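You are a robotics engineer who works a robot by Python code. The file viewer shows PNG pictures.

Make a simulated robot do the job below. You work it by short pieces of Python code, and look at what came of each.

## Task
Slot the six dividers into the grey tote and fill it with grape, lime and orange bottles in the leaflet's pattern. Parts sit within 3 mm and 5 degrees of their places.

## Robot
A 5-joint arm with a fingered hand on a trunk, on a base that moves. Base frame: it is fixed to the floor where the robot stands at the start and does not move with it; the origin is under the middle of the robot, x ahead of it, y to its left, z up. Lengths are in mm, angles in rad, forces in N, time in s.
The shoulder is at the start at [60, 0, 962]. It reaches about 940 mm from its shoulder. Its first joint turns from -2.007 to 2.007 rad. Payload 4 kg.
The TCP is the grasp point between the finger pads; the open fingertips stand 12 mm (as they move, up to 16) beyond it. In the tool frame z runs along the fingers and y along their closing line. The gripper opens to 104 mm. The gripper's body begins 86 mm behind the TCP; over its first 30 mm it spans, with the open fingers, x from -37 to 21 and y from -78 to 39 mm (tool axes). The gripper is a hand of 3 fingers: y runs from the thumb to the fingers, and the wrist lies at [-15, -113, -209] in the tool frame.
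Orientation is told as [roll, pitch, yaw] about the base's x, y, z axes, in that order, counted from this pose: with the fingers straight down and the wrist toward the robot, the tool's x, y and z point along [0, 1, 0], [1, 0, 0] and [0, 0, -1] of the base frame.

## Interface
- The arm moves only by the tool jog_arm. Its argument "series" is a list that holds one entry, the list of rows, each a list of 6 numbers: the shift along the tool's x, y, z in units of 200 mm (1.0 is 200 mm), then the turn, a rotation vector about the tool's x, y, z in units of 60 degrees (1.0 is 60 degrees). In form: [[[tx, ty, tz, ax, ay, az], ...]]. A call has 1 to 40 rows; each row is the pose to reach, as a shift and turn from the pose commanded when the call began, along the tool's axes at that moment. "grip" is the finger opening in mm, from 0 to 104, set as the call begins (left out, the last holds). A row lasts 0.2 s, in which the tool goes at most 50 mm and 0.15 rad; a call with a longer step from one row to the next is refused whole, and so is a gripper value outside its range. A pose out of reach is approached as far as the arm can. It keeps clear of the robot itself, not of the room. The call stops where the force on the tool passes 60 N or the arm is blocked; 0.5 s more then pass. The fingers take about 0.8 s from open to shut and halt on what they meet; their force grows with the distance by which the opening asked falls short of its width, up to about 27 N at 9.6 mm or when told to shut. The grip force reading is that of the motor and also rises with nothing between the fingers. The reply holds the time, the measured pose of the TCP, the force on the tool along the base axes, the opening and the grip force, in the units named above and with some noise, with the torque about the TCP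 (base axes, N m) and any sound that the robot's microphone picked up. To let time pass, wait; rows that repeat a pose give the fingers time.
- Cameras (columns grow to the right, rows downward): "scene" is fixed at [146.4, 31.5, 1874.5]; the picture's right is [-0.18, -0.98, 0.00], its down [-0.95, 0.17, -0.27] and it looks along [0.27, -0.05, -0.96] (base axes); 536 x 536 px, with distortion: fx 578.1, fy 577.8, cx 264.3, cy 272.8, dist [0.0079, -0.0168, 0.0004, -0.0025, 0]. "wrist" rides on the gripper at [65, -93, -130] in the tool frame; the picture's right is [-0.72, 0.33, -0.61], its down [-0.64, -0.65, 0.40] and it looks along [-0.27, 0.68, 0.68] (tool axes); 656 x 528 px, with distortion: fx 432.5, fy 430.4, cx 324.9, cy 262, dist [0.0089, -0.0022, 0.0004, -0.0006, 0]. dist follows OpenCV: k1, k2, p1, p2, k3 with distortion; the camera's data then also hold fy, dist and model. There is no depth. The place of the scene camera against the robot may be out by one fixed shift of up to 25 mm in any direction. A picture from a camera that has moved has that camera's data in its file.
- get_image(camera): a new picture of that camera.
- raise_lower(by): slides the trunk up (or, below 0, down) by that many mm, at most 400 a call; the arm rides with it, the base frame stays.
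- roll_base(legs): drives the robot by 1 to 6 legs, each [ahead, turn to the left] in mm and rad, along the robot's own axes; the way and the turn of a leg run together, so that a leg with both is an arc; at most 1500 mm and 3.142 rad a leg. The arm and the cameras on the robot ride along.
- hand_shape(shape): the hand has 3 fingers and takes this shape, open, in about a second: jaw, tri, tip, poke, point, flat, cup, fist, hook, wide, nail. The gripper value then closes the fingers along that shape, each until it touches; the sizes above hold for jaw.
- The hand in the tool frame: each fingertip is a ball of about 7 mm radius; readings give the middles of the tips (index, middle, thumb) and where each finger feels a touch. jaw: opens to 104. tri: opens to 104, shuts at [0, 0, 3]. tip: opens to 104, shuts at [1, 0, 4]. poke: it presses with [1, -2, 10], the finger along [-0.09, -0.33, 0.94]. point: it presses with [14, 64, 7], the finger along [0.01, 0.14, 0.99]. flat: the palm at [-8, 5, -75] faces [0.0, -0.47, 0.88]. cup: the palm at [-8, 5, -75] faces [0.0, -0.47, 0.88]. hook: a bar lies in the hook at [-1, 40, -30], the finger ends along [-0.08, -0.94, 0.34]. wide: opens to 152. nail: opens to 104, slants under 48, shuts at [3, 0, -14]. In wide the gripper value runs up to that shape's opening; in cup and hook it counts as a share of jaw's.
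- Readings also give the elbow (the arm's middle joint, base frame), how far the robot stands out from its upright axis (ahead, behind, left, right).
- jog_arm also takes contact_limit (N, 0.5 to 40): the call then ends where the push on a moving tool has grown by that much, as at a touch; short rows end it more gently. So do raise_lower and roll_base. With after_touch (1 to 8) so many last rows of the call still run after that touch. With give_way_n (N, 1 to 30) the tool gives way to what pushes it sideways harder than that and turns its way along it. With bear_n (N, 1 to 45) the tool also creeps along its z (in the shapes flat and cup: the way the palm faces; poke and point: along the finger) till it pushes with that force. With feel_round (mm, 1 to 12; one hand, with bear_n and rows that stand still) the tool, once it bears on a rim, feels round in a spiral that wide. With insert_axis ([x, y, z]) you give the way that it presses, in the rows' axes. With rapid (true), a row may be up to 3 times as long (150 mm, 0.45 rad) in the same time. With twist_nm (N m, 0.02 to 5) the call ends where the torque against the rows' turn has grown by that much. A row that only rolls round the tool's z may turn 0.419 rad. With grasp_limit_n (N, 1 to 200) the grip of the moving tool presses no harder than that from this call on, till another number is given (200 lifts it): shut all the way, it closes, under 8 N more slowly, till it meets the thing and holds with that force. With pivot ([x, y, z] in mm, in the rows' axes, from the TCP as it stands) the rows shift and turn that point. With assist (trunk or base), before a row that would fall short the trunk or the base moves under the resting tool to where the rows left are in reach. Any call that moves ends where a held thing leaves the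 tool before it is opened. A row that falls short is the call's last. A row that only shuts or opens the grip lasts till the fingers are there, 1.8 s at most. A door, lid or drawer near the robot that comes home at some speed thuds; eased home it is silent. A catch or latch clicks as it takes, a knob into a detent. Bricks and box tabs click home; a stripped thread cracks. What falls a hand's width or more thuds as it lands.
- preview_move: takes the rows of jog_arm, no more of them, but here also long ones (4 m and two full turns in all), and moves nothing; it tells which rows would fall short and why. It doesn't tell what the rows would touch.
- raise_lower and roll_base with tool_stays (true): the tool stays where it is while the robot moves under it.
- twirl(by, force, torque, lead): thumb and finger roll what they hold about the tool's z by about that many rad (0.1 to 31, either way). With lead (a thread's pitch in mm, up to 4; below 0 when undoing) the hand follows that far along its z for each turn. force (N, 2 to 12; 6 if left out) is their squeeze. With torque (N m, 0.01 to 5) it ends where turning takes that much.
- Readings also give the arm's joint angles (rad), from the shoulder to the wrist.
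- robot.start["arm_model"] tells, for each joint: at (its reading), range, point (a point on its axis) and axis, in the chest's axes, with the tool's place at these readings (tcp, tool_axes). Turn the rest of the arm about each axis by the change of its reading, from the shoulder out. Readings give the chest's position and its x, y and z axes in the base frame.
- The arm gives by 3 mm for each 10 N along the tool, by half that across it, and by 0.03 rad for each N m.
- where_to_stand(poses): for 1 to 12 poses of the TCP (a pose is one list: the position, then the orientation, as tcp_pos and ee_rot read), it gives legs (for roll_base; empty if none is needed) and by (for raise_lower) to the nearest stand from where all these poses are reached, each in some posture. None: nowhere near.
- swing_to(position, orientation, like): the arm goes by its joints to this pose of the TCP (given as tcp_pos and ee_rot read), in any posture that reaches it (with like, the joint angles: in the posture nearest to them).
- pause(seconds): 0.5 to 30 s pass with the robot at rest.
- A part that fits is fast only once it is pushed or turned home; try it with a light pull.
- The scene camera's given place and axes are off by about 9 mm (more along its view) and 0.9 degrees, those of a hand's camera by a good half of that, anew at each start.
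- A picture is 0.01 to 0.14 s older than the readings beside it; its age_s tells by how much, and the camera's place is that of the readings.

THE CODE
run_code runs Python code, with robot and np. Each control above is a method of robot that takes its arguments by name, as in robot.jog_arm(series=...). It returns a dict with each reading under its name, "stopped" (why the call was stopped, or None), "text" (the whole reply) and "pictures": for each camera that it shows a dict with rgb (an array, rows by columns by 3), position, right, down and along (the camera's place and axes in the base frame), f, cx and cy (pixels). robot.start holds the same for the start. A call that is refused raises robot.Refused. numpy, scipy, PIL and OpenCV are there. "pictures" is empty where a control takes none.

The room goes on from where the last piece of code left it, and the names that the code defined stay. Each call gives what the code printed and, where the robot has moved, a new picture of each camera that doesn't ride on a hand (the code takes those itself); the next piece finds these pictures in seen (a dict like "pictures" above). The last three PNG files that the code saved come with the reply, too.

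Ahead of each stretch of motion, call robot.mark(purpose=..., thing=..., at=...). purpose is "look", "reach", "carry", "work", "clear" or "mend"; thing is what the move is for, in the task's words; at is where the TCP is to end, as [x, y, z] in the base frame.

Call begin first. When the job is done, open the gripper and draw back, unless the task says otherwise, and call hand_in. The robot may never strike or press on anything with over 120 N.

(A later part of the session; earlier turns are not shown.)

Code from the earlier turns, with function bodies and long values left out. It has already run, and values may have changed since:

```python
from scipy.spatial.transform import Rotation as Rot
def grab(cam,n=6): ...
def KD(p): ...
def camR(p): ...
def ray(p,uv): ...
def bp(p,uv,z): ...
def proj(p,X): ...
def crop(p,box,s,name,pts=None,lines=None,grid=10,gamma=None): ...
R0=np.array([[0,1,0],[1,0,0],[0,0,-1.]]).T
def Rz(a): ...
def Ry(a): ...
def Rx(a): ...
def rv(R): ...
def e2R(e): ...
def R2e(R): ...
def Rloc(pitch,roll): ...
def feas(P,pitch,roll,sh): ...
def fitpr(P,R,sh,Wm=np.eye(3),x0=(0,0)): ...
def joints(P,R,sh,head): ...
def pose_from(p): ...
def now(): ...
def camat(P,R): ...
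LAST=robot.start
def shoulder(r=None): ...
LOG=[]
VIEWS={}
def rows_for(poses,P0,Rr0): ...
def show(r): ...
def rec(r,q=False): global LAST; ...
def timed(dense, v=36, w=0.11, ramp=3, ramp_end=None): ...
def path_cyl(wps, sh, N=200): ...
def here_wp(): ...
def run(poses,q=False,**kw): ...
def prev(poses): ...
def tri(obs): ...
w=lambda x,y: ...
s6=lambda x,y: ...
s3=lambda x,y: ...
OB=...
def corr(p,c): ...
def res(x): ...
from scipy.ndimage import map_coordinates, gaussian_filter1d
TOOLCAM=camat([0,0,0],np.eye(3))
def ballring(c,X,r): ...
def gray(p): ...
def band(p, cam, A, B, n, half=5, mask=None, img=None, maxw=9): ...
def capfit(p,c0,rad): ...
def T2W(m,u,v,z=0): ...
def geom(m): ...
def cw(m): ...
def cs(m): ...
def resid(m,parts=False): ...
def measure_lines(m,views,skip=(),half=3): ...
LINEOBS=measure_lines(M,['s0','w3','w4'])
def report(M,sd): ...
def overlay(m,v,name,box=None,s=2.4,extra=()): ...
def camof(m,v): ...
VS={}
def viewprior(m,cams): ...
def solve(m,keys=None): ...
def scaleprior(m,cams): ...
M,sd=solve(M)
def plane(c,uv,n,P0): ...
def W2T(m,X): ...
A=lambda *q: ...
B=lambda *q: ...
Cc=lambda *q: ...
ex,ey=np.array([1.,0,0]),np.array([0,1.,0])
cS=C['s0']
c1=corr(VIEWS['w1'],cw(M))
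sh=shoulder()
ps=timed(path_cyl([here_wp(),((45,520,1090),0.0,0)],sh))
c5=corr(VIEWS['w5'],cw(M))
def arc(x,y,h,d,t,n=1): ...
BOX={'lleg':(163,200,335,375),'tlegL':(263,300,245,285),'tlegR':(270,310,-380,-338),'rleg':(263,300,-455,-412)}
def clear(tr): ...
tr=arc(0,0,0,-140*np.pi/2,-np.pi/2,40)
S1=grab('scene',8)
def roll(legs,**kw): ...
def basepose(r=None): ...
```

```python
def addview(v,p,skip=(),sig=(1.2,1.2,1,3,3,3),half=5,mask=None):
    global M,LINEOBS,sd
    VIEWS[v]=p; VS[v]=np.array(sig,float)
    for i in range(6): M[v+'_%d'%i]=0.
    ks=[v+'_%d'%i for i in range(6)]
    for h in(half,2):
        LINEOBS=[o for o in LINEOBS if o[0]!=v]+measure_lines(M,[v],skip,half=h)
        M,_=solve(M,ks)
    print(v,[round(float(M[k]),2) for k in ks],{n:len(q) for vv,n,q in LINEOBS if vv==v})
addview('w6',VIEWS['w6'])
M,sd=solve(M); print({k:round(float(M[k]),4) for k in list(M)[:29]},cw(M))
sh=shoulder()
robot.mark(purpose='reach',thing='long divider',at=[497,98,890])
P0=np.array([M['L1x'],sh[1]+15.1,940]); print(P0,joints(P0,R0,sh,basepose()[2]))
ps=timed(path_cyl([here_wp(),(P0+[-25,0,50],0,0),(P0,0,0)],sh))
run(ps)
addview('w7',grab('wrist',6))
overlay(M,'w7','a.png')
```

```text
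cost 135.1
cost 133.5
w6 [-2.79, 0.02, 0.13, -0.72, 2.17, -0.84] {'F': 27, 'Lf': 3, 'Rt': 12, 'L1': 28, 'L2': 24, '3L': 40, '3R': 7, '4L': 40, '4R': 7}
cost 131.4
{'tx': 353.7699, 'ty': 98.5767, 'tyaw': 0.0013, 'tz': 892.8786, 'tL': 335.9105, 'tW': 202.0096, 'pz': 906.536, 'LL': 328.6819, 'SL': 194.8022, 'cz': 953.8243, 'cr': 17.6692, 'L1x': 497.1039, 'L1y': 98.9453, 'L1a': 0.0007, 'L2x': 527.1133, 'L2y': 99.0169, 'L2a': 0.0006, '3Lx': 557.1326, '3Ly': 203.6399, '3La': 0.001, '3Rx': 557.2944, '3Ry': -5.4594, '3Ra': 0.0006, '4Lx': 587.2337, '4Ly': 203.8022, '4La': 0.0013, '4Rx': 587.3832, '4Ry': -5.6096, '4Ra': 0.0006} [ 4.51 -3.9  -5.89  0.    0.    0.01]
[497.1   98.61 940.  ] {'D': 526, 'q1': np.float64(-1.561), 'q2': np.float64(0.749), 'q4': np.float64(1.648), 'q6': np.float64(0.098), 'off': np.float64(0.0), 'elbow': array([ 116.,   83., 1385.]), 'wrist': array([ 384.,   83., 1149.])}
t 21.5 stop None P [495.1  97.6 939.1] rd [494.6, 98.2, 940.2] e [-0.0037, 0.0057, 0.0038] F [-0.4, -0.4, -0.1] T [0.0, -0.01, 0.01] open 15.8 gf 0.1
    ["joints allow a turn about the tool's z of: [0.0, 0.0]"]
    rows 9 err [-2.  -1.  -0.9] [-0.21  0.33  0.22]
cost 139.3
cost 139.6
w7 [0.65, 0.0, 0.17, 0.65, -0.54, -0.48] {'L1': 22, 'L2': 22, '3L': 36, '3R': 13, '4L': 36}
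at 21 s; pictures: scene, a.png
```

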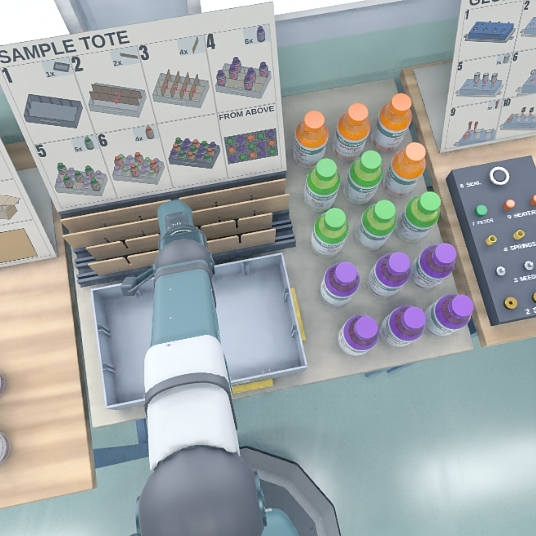

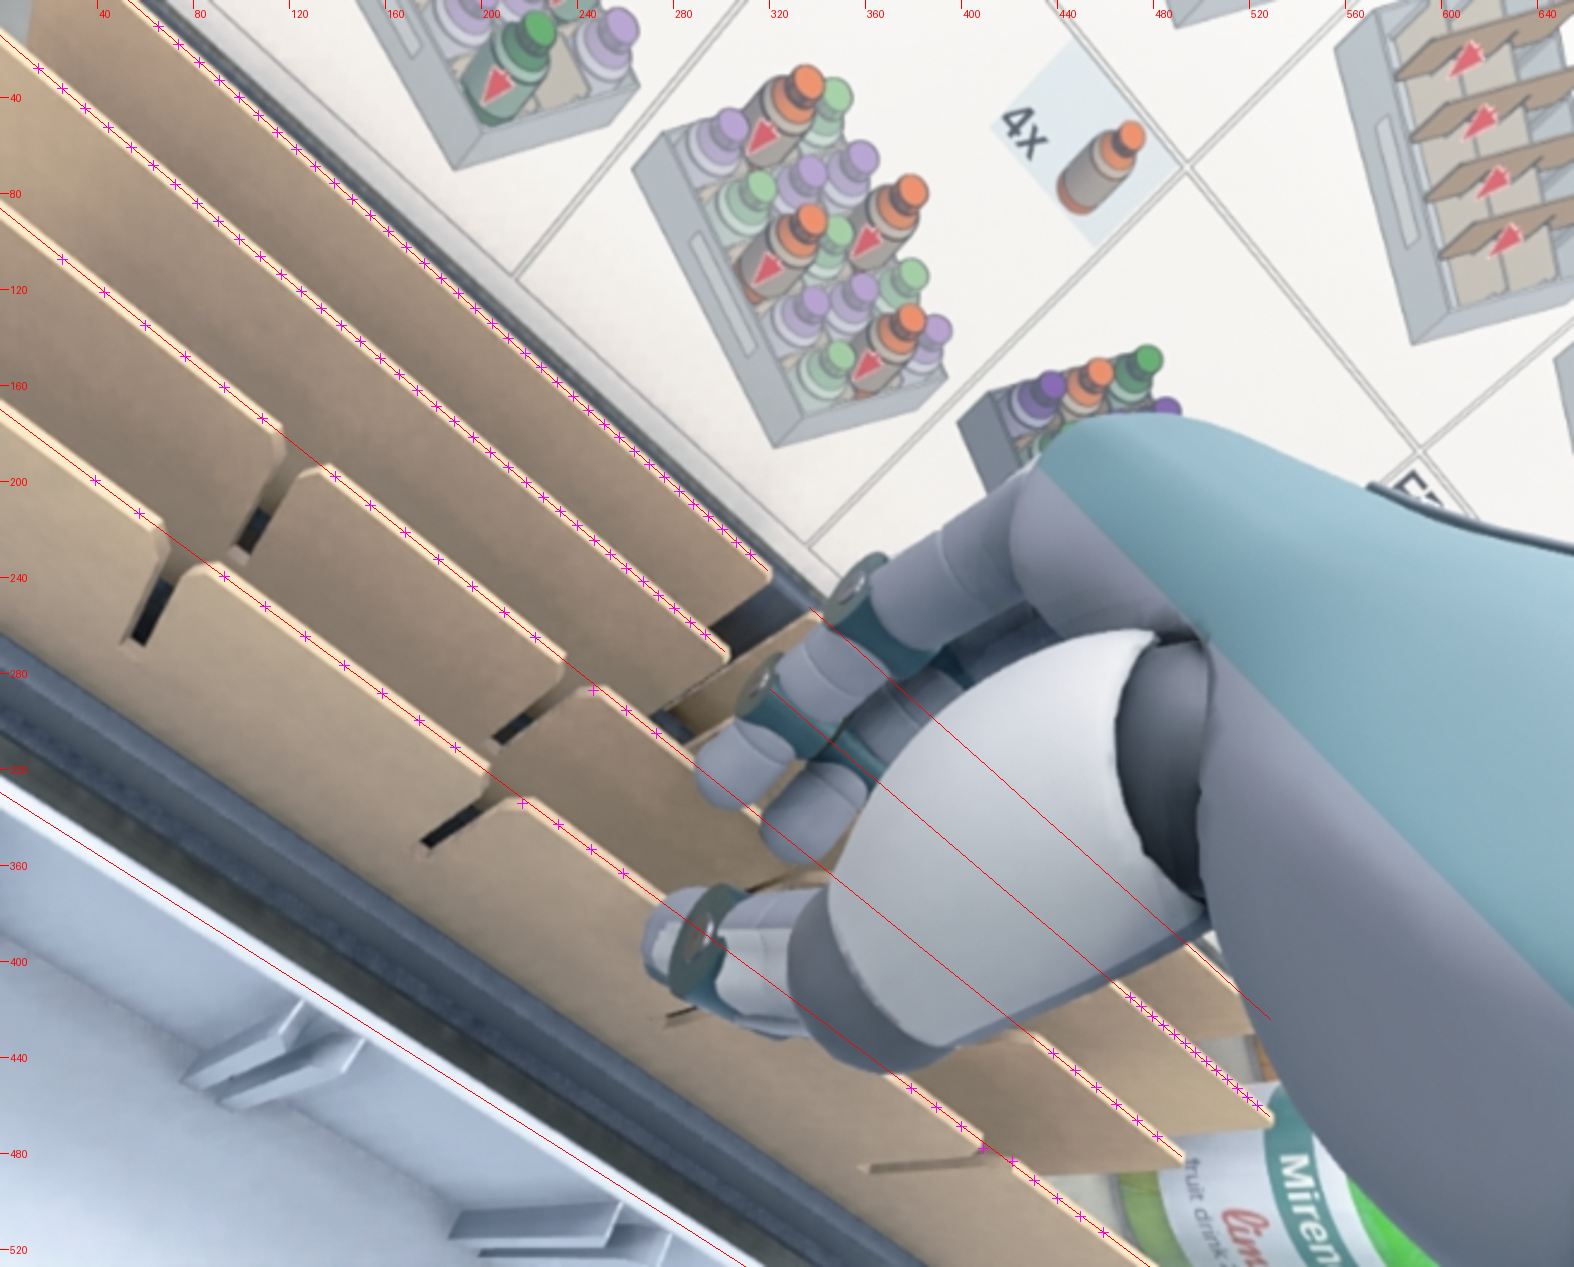

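```python
def band(p,cam,A,B,n,half=5,mask=None,img=None,maxw=None,th=3.0,nrm=None):
    G=gray(p) if img is None else img; H,W=G.shape; out=[]
    e=np.cross(B-A,[0,0,1.]) if nrm is None else np.array(nrm,float); e/=np.linalg.norm(e)
    for t in np.linspace(0,1,n):
        X=A+(B-A)*t
        if ((X-cam['position'])@cam['along'])<30: continue
        c=proj(cam,X)[0]; d=proj(cam,X+(B-A)*1e-3)[0]-c; d/=np.linalg.norm(d); nn=np.array([-d[1],d[0]])
        if not(8<c[0]<W-9 and 8<c[1]<H-9): continue
        if mask is not None and mask[int(c[1]),int(c[0])]: continue
        wd=max(2.0,abs((proj(cam,X+e*th/2)[0]-proj(cam,X-e*th/2)[0])@nn))
        s=np.arange(-half-wd-4,half+wd+4.01,.125); pr=0
        for k in(-2,-1,0,1,2):
            q=c+np.outer(s,nn)+k*d; pr=pr+map_coordinates(G,[q[:,1],q[:,0]],order=1,mode='nearest')/5
        pr=gaussian_filter1d(pr,3); gr=np.gradient(pr,s); m=np.abs(s)<=half
        k=int(round((wd+.4)*4)); a=np.maximum(np.roll(gr,k),0); b=np.maximum(-np.roll(gr,-k),0)
        sc=np.where(m,np.sqrt(a*b),-1); i=np.argmax(sc)
        if sc[i]<4: continue
        i1=i-k-8+np.argmax(gr[i-k-8:i-k+9]); i2=i+k-8+np.argmin(gr[i+k-8:i+k+9])
        if gr[i1]<3 or gr[i2]>-3: continue
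        out.append(c+nn*(s[i1]+s[i2])/2)
    return np.array(out).reshape(-1,2)
LINEOBS=measure_lines(M,['s0','w3','w4','w6'],half=2)+measure_lines(M,['w7'],half=5)
OB['L2r']['w7']=w(1183,1157); OB['3Rr']['w7']=w(1270,1118); OB['3Lr']['w7']=w(727,655); OB['4Lr']['w7']=w(769,573)
OB['L1l']['w6']=w(193,426);OB['L2l']['w6']=w(255,382);OB['3Ll']['w6']=w(221,267);OB['4Ll']['w6']=w(277,234)
M,sd=solve(M); print({k:round(float(M[k]),4) for k in list(M)[:29]},cw(M).round(4).tolist())
print({k:round(float(np.median(np.abs(v))),2) for k,v in resid(M,True).items() if k[:2] in('w6','w7','ti','pt')})
for v in VS: print(v,[round(float(M[v+'_%d'%i]),2) for i in range(6)])
def truepose(v,m=None):
    m=m or M; P,R=pose_from(VIEWS[v]); e=np.array([m[v+'_%d'%i] for i in range(6)])
    return P+e[:3],Rot.from_rotvec(e[3:]/1000).as_matrix()@R
P,R=truepose('w7'); print(P,R2e(R).round(4).tolist())
c7=camof(M,'w7')
print('L1 slots',plane(c7,[w(158,530),w(196,571),w(486,776),w(519,805),w(123,640),w(140,657),w(416,851),w(427,860)],ex,[M['L1x']-1.5,0,0]).round(1).tolist())
```

```text
cost 137.5
{'tx': 353.8086, 'ty': 98.2504, 'tyaw': 0.0009, 'tz': 892.4096, 'tL': 335.947, 'tW': 202.0131, 'pz': 906.0333, 'LL': 328.7886, 'SL': 194.9267, 'cz': 953.4416, 'cr': 17.67, 'L1x': 497.1352, 'L1y': 98.6138, 'L1a': 0.0004, 'L2x': 527.1673, 'L2y': 98.6657, 'L2a': 0.0004, '3Lx': 557.2071, '3Ly': 203.2155, '3La': 0.0007, '3Rx': 557.2953, '3Ry': -5.8462, '3Ra': 0.0006, '4Lx': 587.2938, '4Ly': 203.4511, '4La': 0.001, '4Rx': 587.3928, '4Ry': -6.0295, '4Ra': 0.0005} [4.48, -3.9024, -5.4486, 0.0001, 0.0035, 0.0093]
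{'tips': 0.42, 'pts': 0.34, 'w6F': 0.05, 'w6Lf': 0.18, 'w6Rt': 0.1, 'w6L1': 0.16, 'w6L2': 0.13, 'w63L': 0.03, 'w63R': 0.06, 'w64L': 0.04, 'w64R': 0.14, 'w7F': 0.08, 'w7L1': 0.08, 'w7L2': 0.07, 'w73L': 0.03, 'w73R': 0.06, 'w74L': 0.04}
w2 [0.2, 0.29, -0.82, 1.07, -1.15, -1.38]
w3 [1.47, -0.03, 0.26, -0.07, -0.77, 0.31]
w4 [-0.72, -0.55, 0.27, -0.12, -0.81, -0.27]
w6 [-1.81, -0.12, 0.1, -0.77, 0.96, -0.72]
w7 [0.35, 0.56, 0.22, 0.57, 0.14, -0.28]
[495.43  98.12 939.32] [-0.0031, 0.0059, 0.0035]
L1 slots [[495.6, 202.2, 907.9], [495.6, 194.3, 904.5], [495.6, 135.6, 907.2], [495.6, 127.4, 905.9], [495.6, 200.0, 866.5], [495.6, 196.0, 864.7], [495.6, 131.4, 864.5], [495.6, 128.4, 864.0]]
at 21 s; pictures: none, as the robot has not moved
```

```python
TC=corr(TOOLCAM,cw(M))
print('index DIP',plane(TC,[(315,285.5),(306,297),(325,271)],ex,[13.5,0,0]).round(1).tolist())
print('index PIP',plane(TC,[(354.5,246),(343,258),(366,230)],ex,[14.5,0,0]).round(1).tolist())
print('thumb IP',plane(TC,[(292.5,390.5),(300,368),(279,411)],ex,[9,0,0]).round(1).tolist())
print('thumb MCP',plane(TC,[(345,400),(328,410),(370,447)],ex,[3,0,0]).round(1).tolist())
print('leaflet edge',tri([(c7,w(690,478)),(c7,w(690,478))]) if 0 else '')
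crop(VIEWS['w7'],(270,200,370,300),12,'a.png',grid=5,gamma=1)
crop(VIEWS['w3'],(130,70,230,170),12,'b.png',grid=5,gamma=1)
```

```text
index DIP [[13.5, 24.3, -7.0], [13.5, 19.2, -3.5], [13.5, 31.7, -10.1]]
index PIP [[14.5, 34.5, -29.3], [14.5, 30.5, -23.9], [14.5, 42.2, -33.4]]
thumb IP [[9.0, -27.4, -17.9], [9.0, -17.9, -16.4], [9.0, -34.3, -14.7]]
thumb MCP [[3.0, -32.1, -40.2], [3.0, -34.0, -33.1], [3.0, -48.5, -56.7]]
leaflet edge
at 21 s; pictures: a.png, b.png
```

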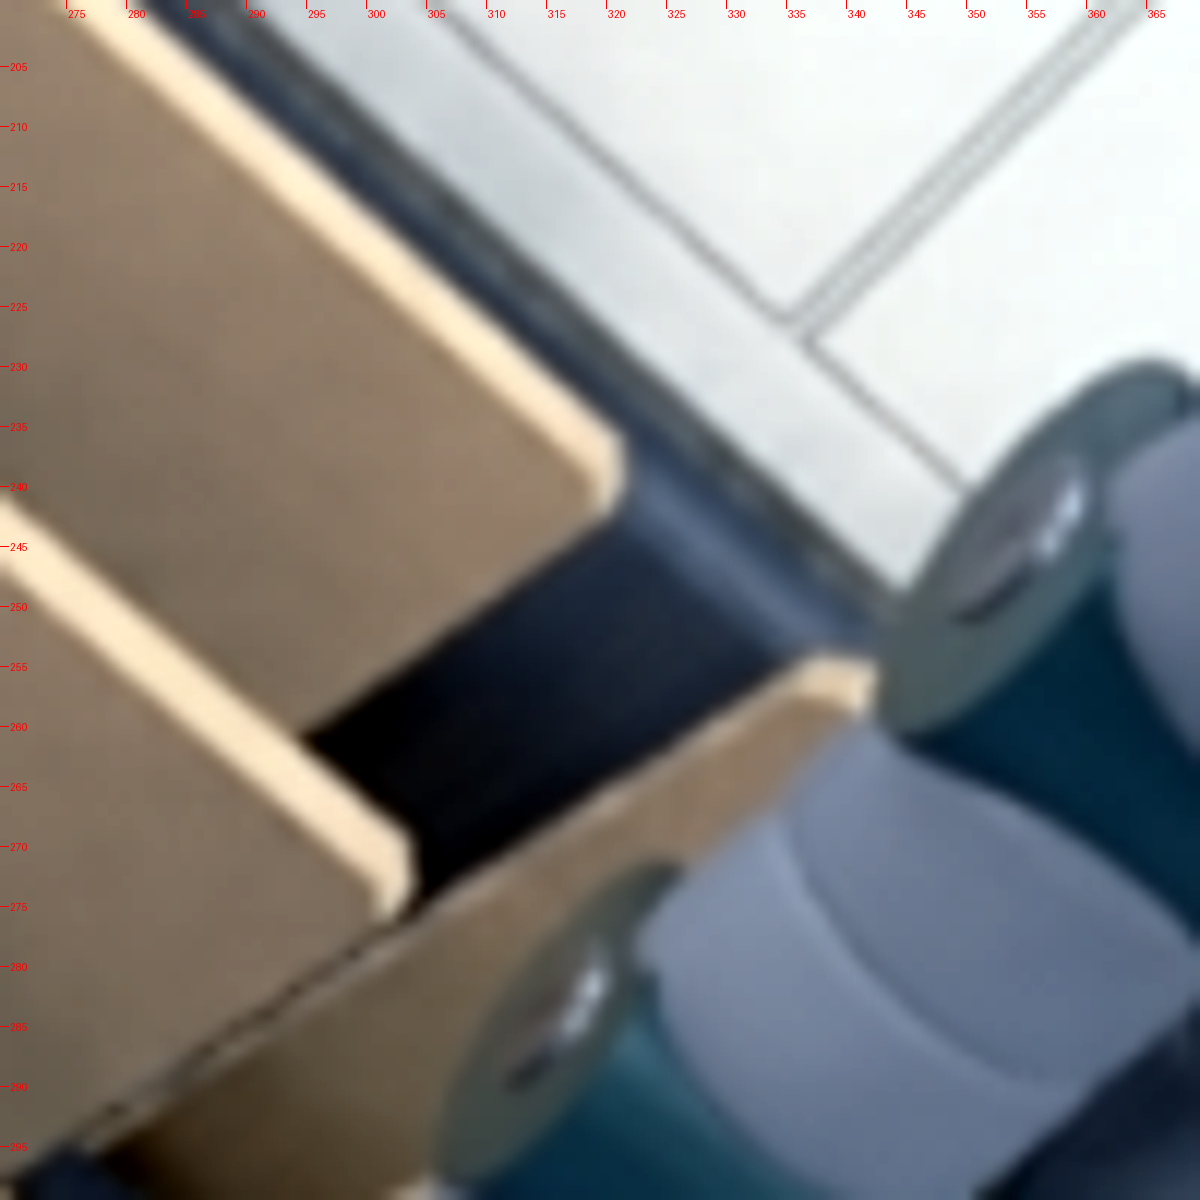

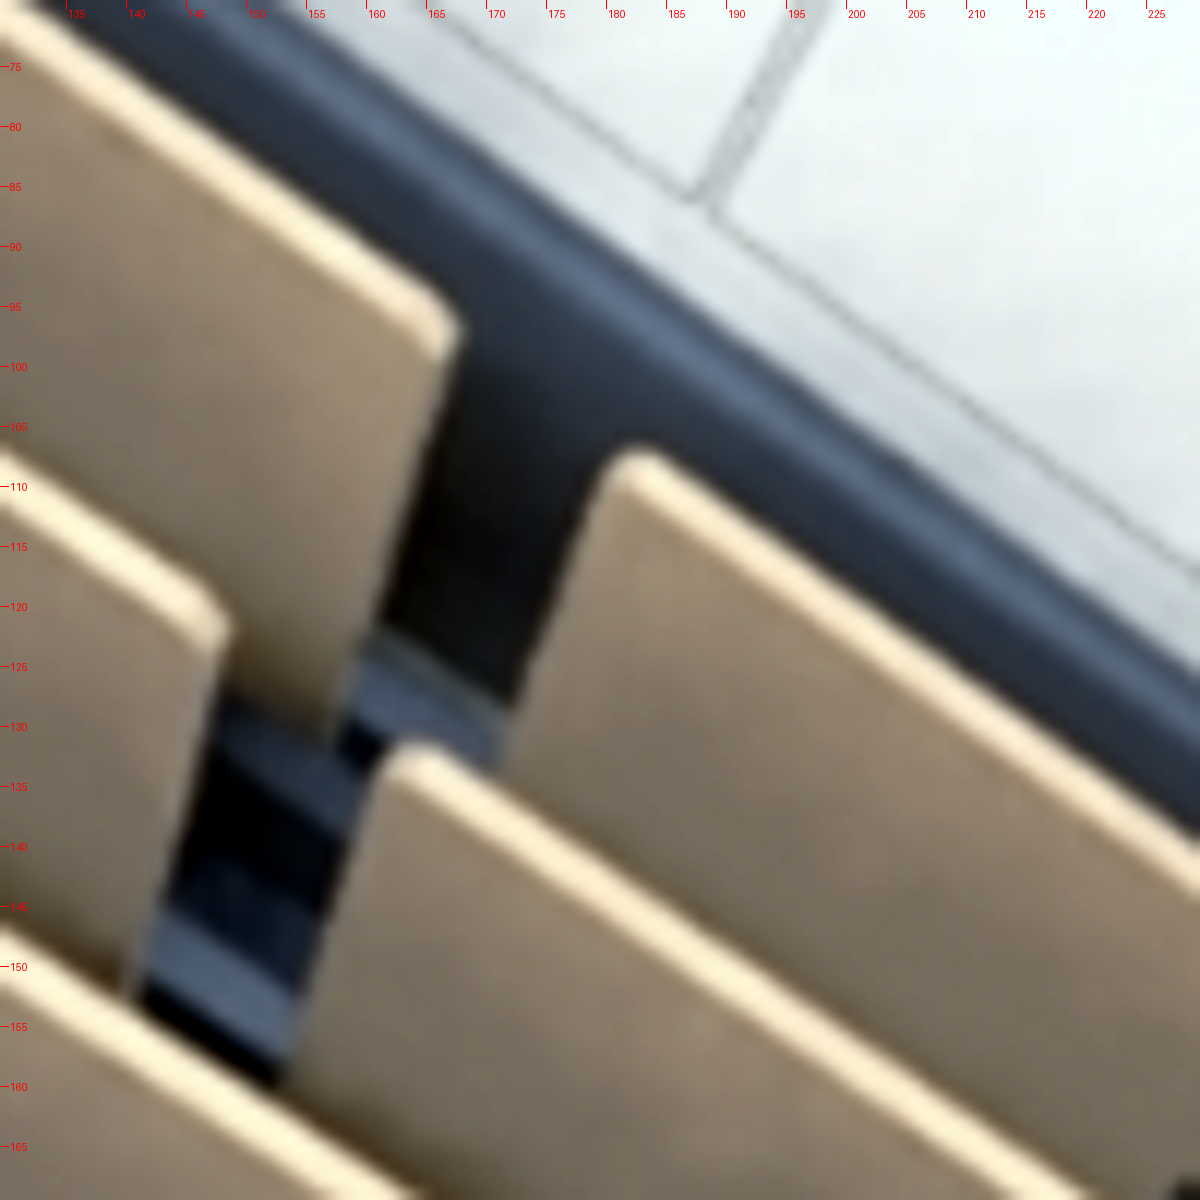

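```python
EST=truepose('w7')
def line(P0,R0_,P1,R1,N=40):
    d=rv(R1@R0_.T); return [(np.array(P0)+(np.array(P1)-P0)*t,Rot.from_rotvec(d*t).as_matrix()@R0_) for t in np.linspace(0,1,N)]
def go(poses,q=False,**kw):
    global EST
    r=robot.jog_arm(series=[rows_for(poses,*EST)],**kw); rec(r,q)
    Pm=(LOG[-1][1]+r['tcp_pos'])/2; Rm=Rot.from_matrix([LOG[-1][2],e2R(r['ee_rot'])]).mean().as_matrix()
    e=Pm-poses[-1][0]; er=rv(Rm@poses[-1][1].T)
    if not q: print('    rows',len(poses),'err',e.round(1),np.degrees(er).round(2),'tips',r['fingertips'])
    if r['stopped'] or np.linalg.norm(e)>3: EST=(Pm,Rm)
    else: EST=(poses[-1][0]+0.25*e,Rot.from_rotvec(0.25*er).as_matrix()@poses[-1][1])
    return r
sh=shoulder()
PG=np.array([M['L1x']-0.8,sh[1]+15.1,M['pz']-5]); RG=feas(PG,0,0,sh)[0]
d=line(*EST,PG+[0,0,22],RG,15)+line(PG+[0,0,22],RG,PG,RG,15)[1:]
go(timed(d,v=5,ramp=0,ramp_end=1),grip=9,contact_limit=4)
w8=grab('wrist',4)
crop(w8,(150,170,480,500),4.5,'a.png',grid=20)
```

```text
t 24.3 stop stopped in row 9: the force on the tool changed by as much as was asked; the commanded pose now lies on the row's line, as far along as the tool got P [497.1  99.3 903.7] rd [495.8, 100.4, 902.4] e [-0.0002, -0.0089, 0.0008] F [-3.5, 1.6, 1.4] T [0.0, -0.05, 0.01] open 7.7 gf 0.1
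    ['touch: [-, [-12.4, 33.9, -4.8], -]', "joints allow a turn about the tool's z of: [0.0, 0.0]", "stopped in row 9: the force on the tool changed by as much as was asked; the commanded pose now lies on the row's line, as far along as the tool got"]
    rows 9 err [0.1 1.  2. ] [ 0.02 -0.54 -0.03] tips [[5.8, 11.9, 4.2], [-11.0, 11.6, 3.9], [0.2, -13.1, 2.4]]
at 24 s; pictures: scene, a.png
```

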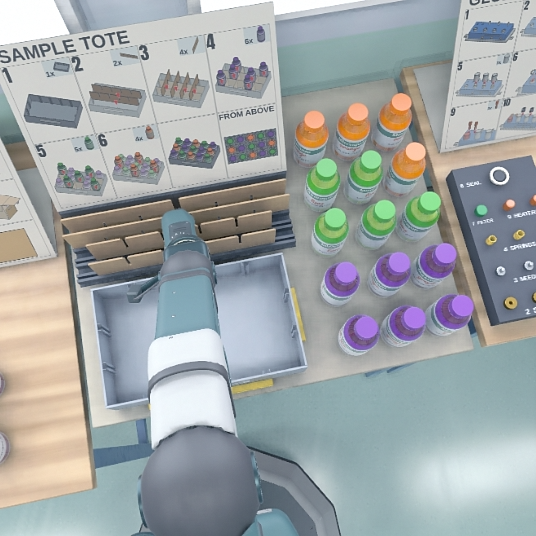

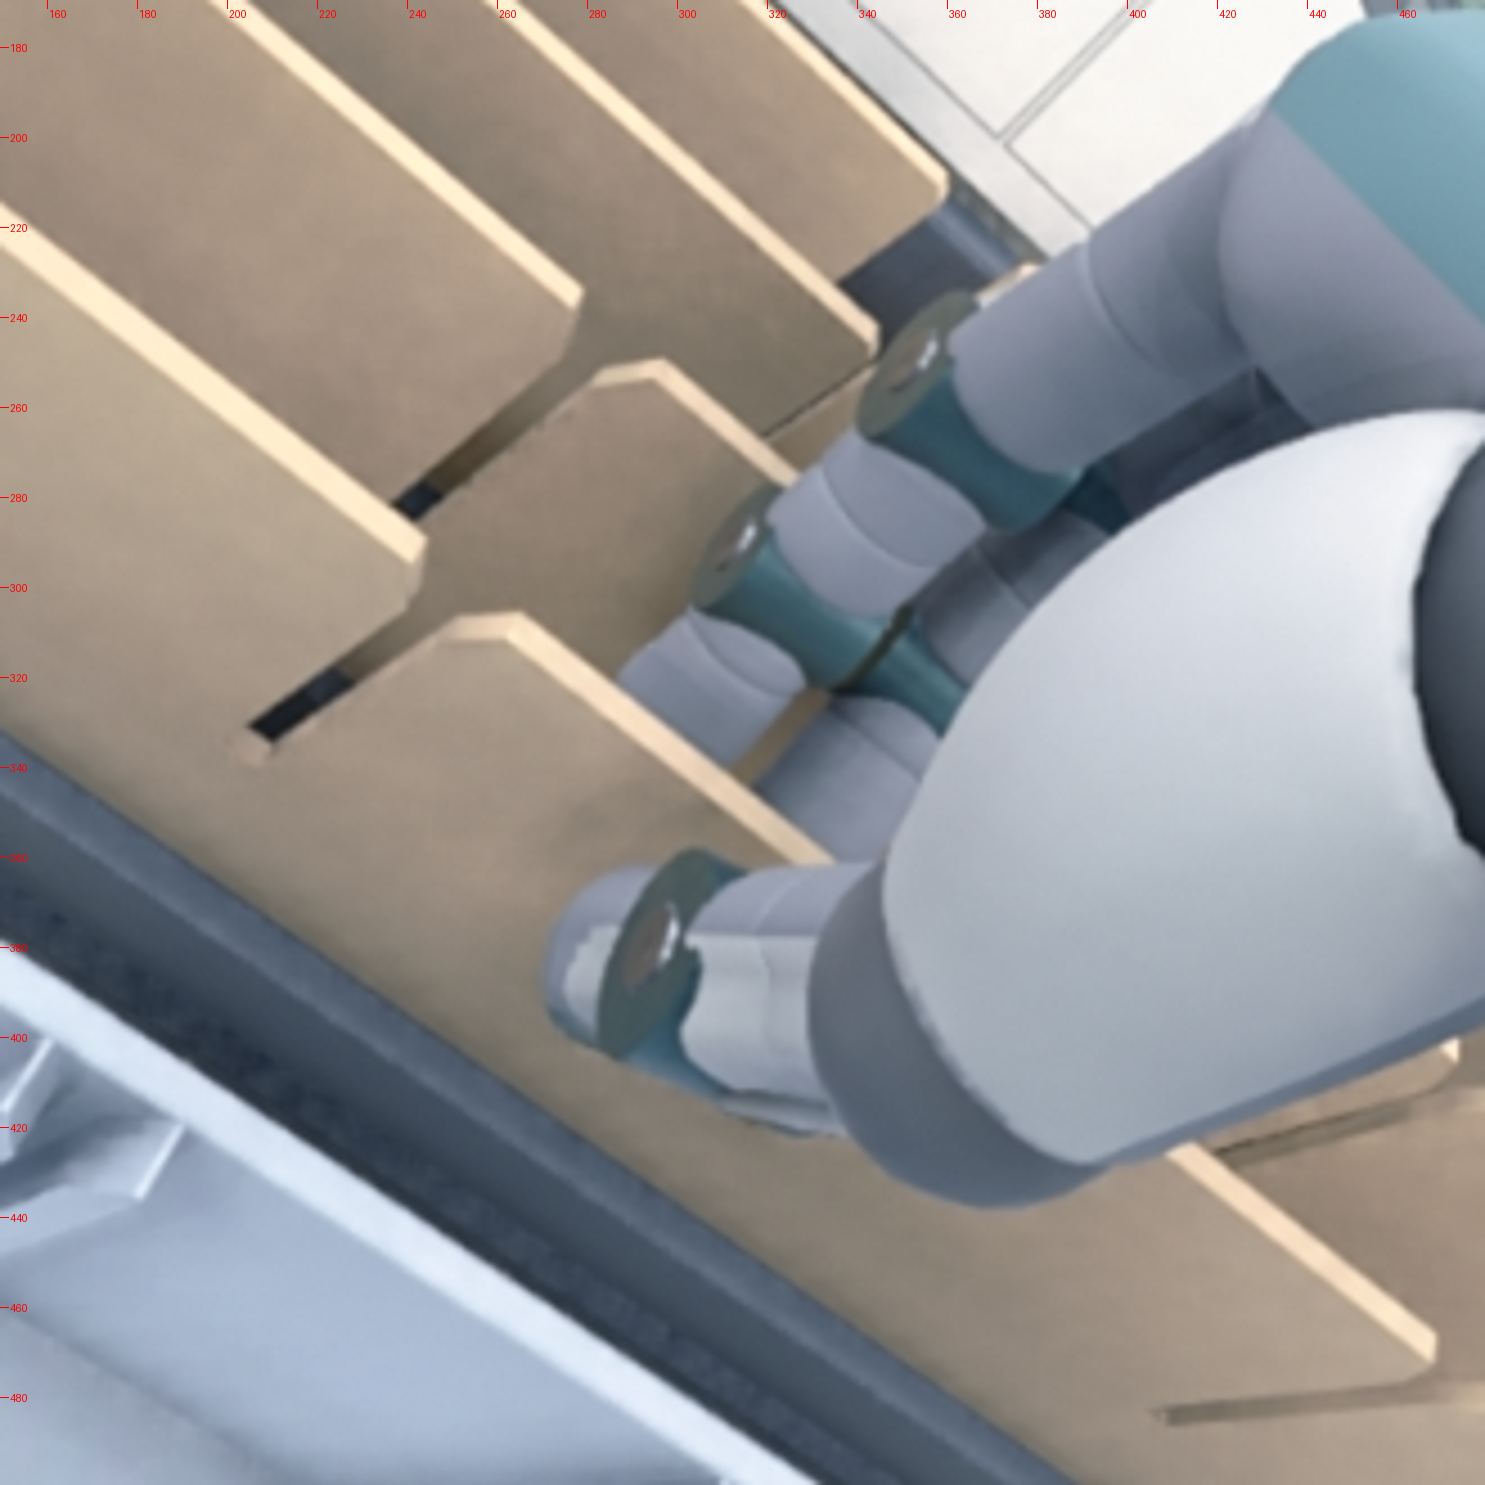

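```python
addview('w8',w8,skip=('L2',))
EST=truepose('w8'); print(EST[0],R2e(EST[1]).round(4).tolist())
P1=np.array([M['L1x']-0.3,EST[0][1],EST[0][2]-0.3]); R1=feas(P1,0,0,sh)[0]
go([(P1,R1)]*2,grip=0)
w9=grab('wrist',4)
crop(w9,(150,170,480,500),4.5,'a.png',grid=20)
```

```text
cost 139.6
cost 139.3
w8 [-1.49, -0.0, -0.84, 1.07, 0.01, -1.58] {'F': 18, 'L1': 23, '3L': 31, '4L': 29}
[495.58  99.33 902.91] [0.0008, -0.0089, -0.0008]
t 25.2 stop None P [497.5  98.8 903.4] rd [497.6, 98.5, 903.2] e [0.0019, -0.0009, -0.0018] F [-0.3, -0.1, 0.6] T [-0.01, -0.05, -0.04] open 0.2 gf 27.1
    ['touch: [[6.7, 1.0, 4.0], [-11.1, 1.5, 4.9], [0.9, -1.6, 2.7]]', "joints allow a turn about the tool's z of: [0.0, 0.0]"]
    rows 2 err [ 0.7 -0.7  0.7] [ 0.08  0.   -0.18] tips [[7.5, 4.8, 3.9], [-11.0, 5.9, 4.6], [0.5, -5.7, 3.5]]
at 25 s; pictures: scene, a.png
```

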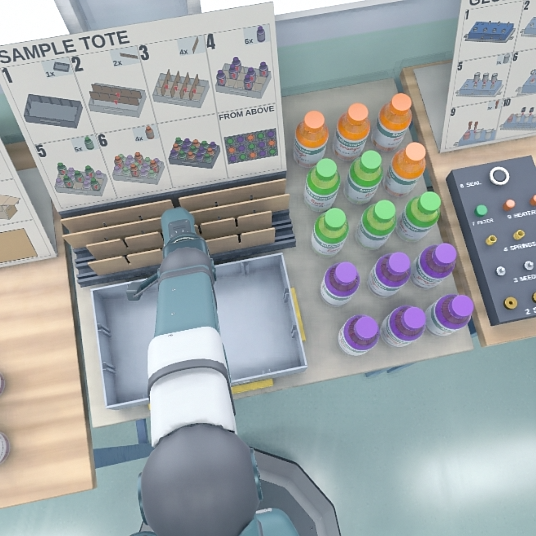

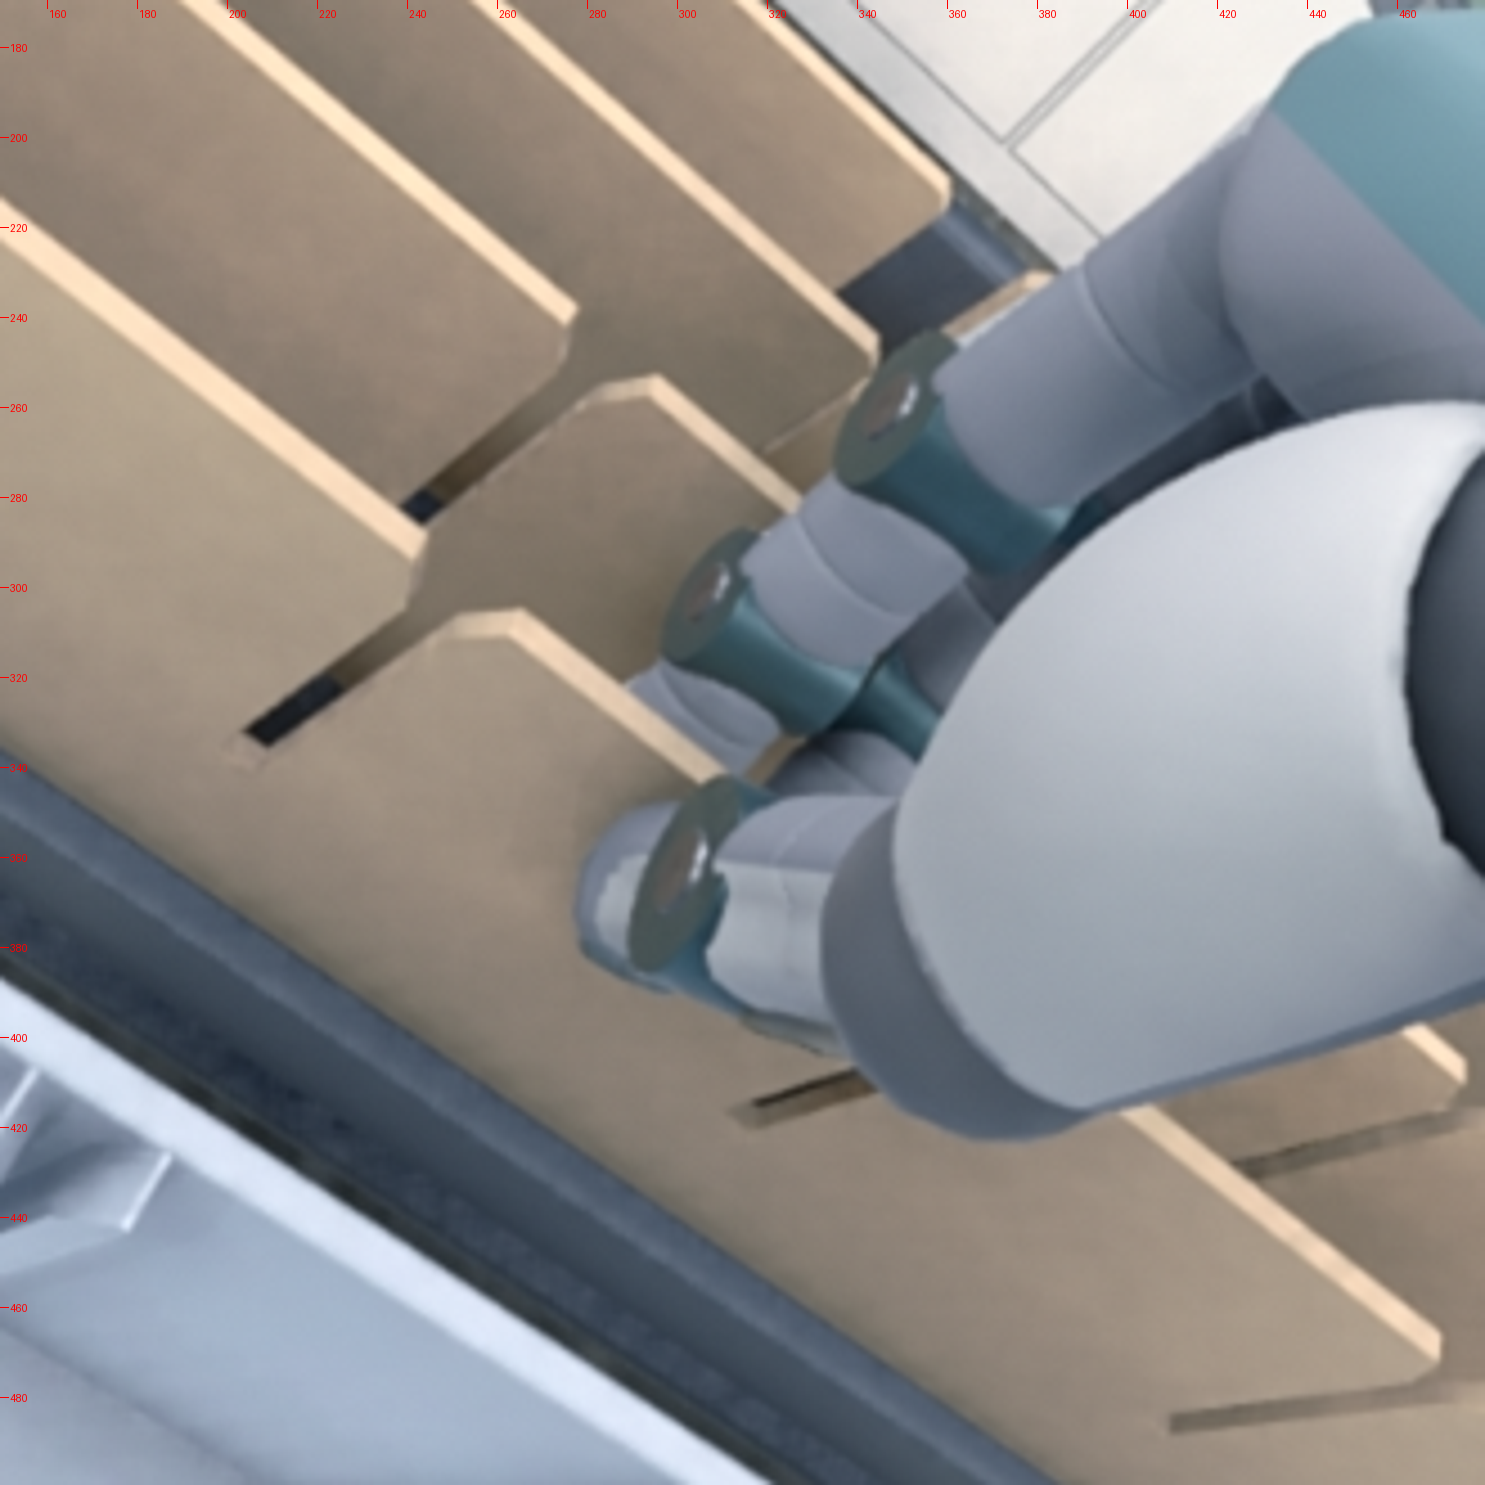

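```python
def smooth_poly(pts,rad=20,N=12):
    # polyline with rounded corners
    pts=[np.array(p,float) for p in pts]; out=[pts[0]]
    for i in range(1,len(pts)-1):
        a,b,c=pts[i-1],pts[i],pts[i+1]; r=rad[i-1] if np.iterable(rad) else rad
        r1=min(r,np.linalg.norm(b-out[-1])); r2=min(r,np.linalg.norm(c-b)*(1 if i==len(pts)-2 else .5))
        p=b+(a-b)/np.linalg.norm(a-b)*r1; q=b+(c-b)/np.linalg.norm(c-b)*r2
        out+=list(np.linspace(out[-1],p,N)[1:])+[(1-t)**2*p+2*t*(1-t)*b+t*t*q for t in np.linspace(0,1,N)[1:]]
    out+=list(np.linspace(out[-1],pts[-1],N)[1:]); return np.array(out)
addview('w9',w9,skip=('L2','L1')); EST=truepose('w9'); print(EST[0],R2e(EST[1]).round(4).tolist())
robot.mark(purpose='carry',thing='long divider',at=[320,98,898])
y=sh[1]+15.1
pts=smooth_poly([EST[0],[EST[0][0],y,1003],[320.3,y,992]],22)
go(timed([(p,feas(p,0,0,sh)[0]) for p in pts],v=26,ramp=4))
wa=grab('wrist',6); sa=grab('scene',8)
crop(wa,(0,0,656,528),2.4,'a.png',grid=40)
crop(sa,(70,230,330,430),6,'b.png',grid=20)
```

```text
cost 140.0
cost 140.0
w9 [0.42, -0.0, -0.88, -0.09, 1.27, 0.3] {'F': 16, '3L': 31, '4L': 29}
[497.89  98.76 902.48] [0.0018, 0.0004, -0.0015]
t 28.8 stop None P [319.3  99.7 994.7] rd [319.0, 99.9, 994.4] e [0.0019, -0.0015, 0.0001] F [0.3, 0.4, 1.0] T [0.02, 0.01, -0.01] open 0.2 gf 27.1
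    ['touch: [[5.7, 1.1, 3.7], [-13.2, 1.1, 3.0], [0.6, -1.7, 3.4]]', "joints allow a turn about the tool's z of: [0.0, 0.0]"]
    rows 15 err [-1.2  0.9  2.6] [ 0.14 -0.07 -0.02] tips [[5.8, 4.8, 3.8], [-13.0, 5.0, 4.0], [-0.1, -7.6, 2.9]]
at 29 s; pictures: scene, a.png, b.png
```

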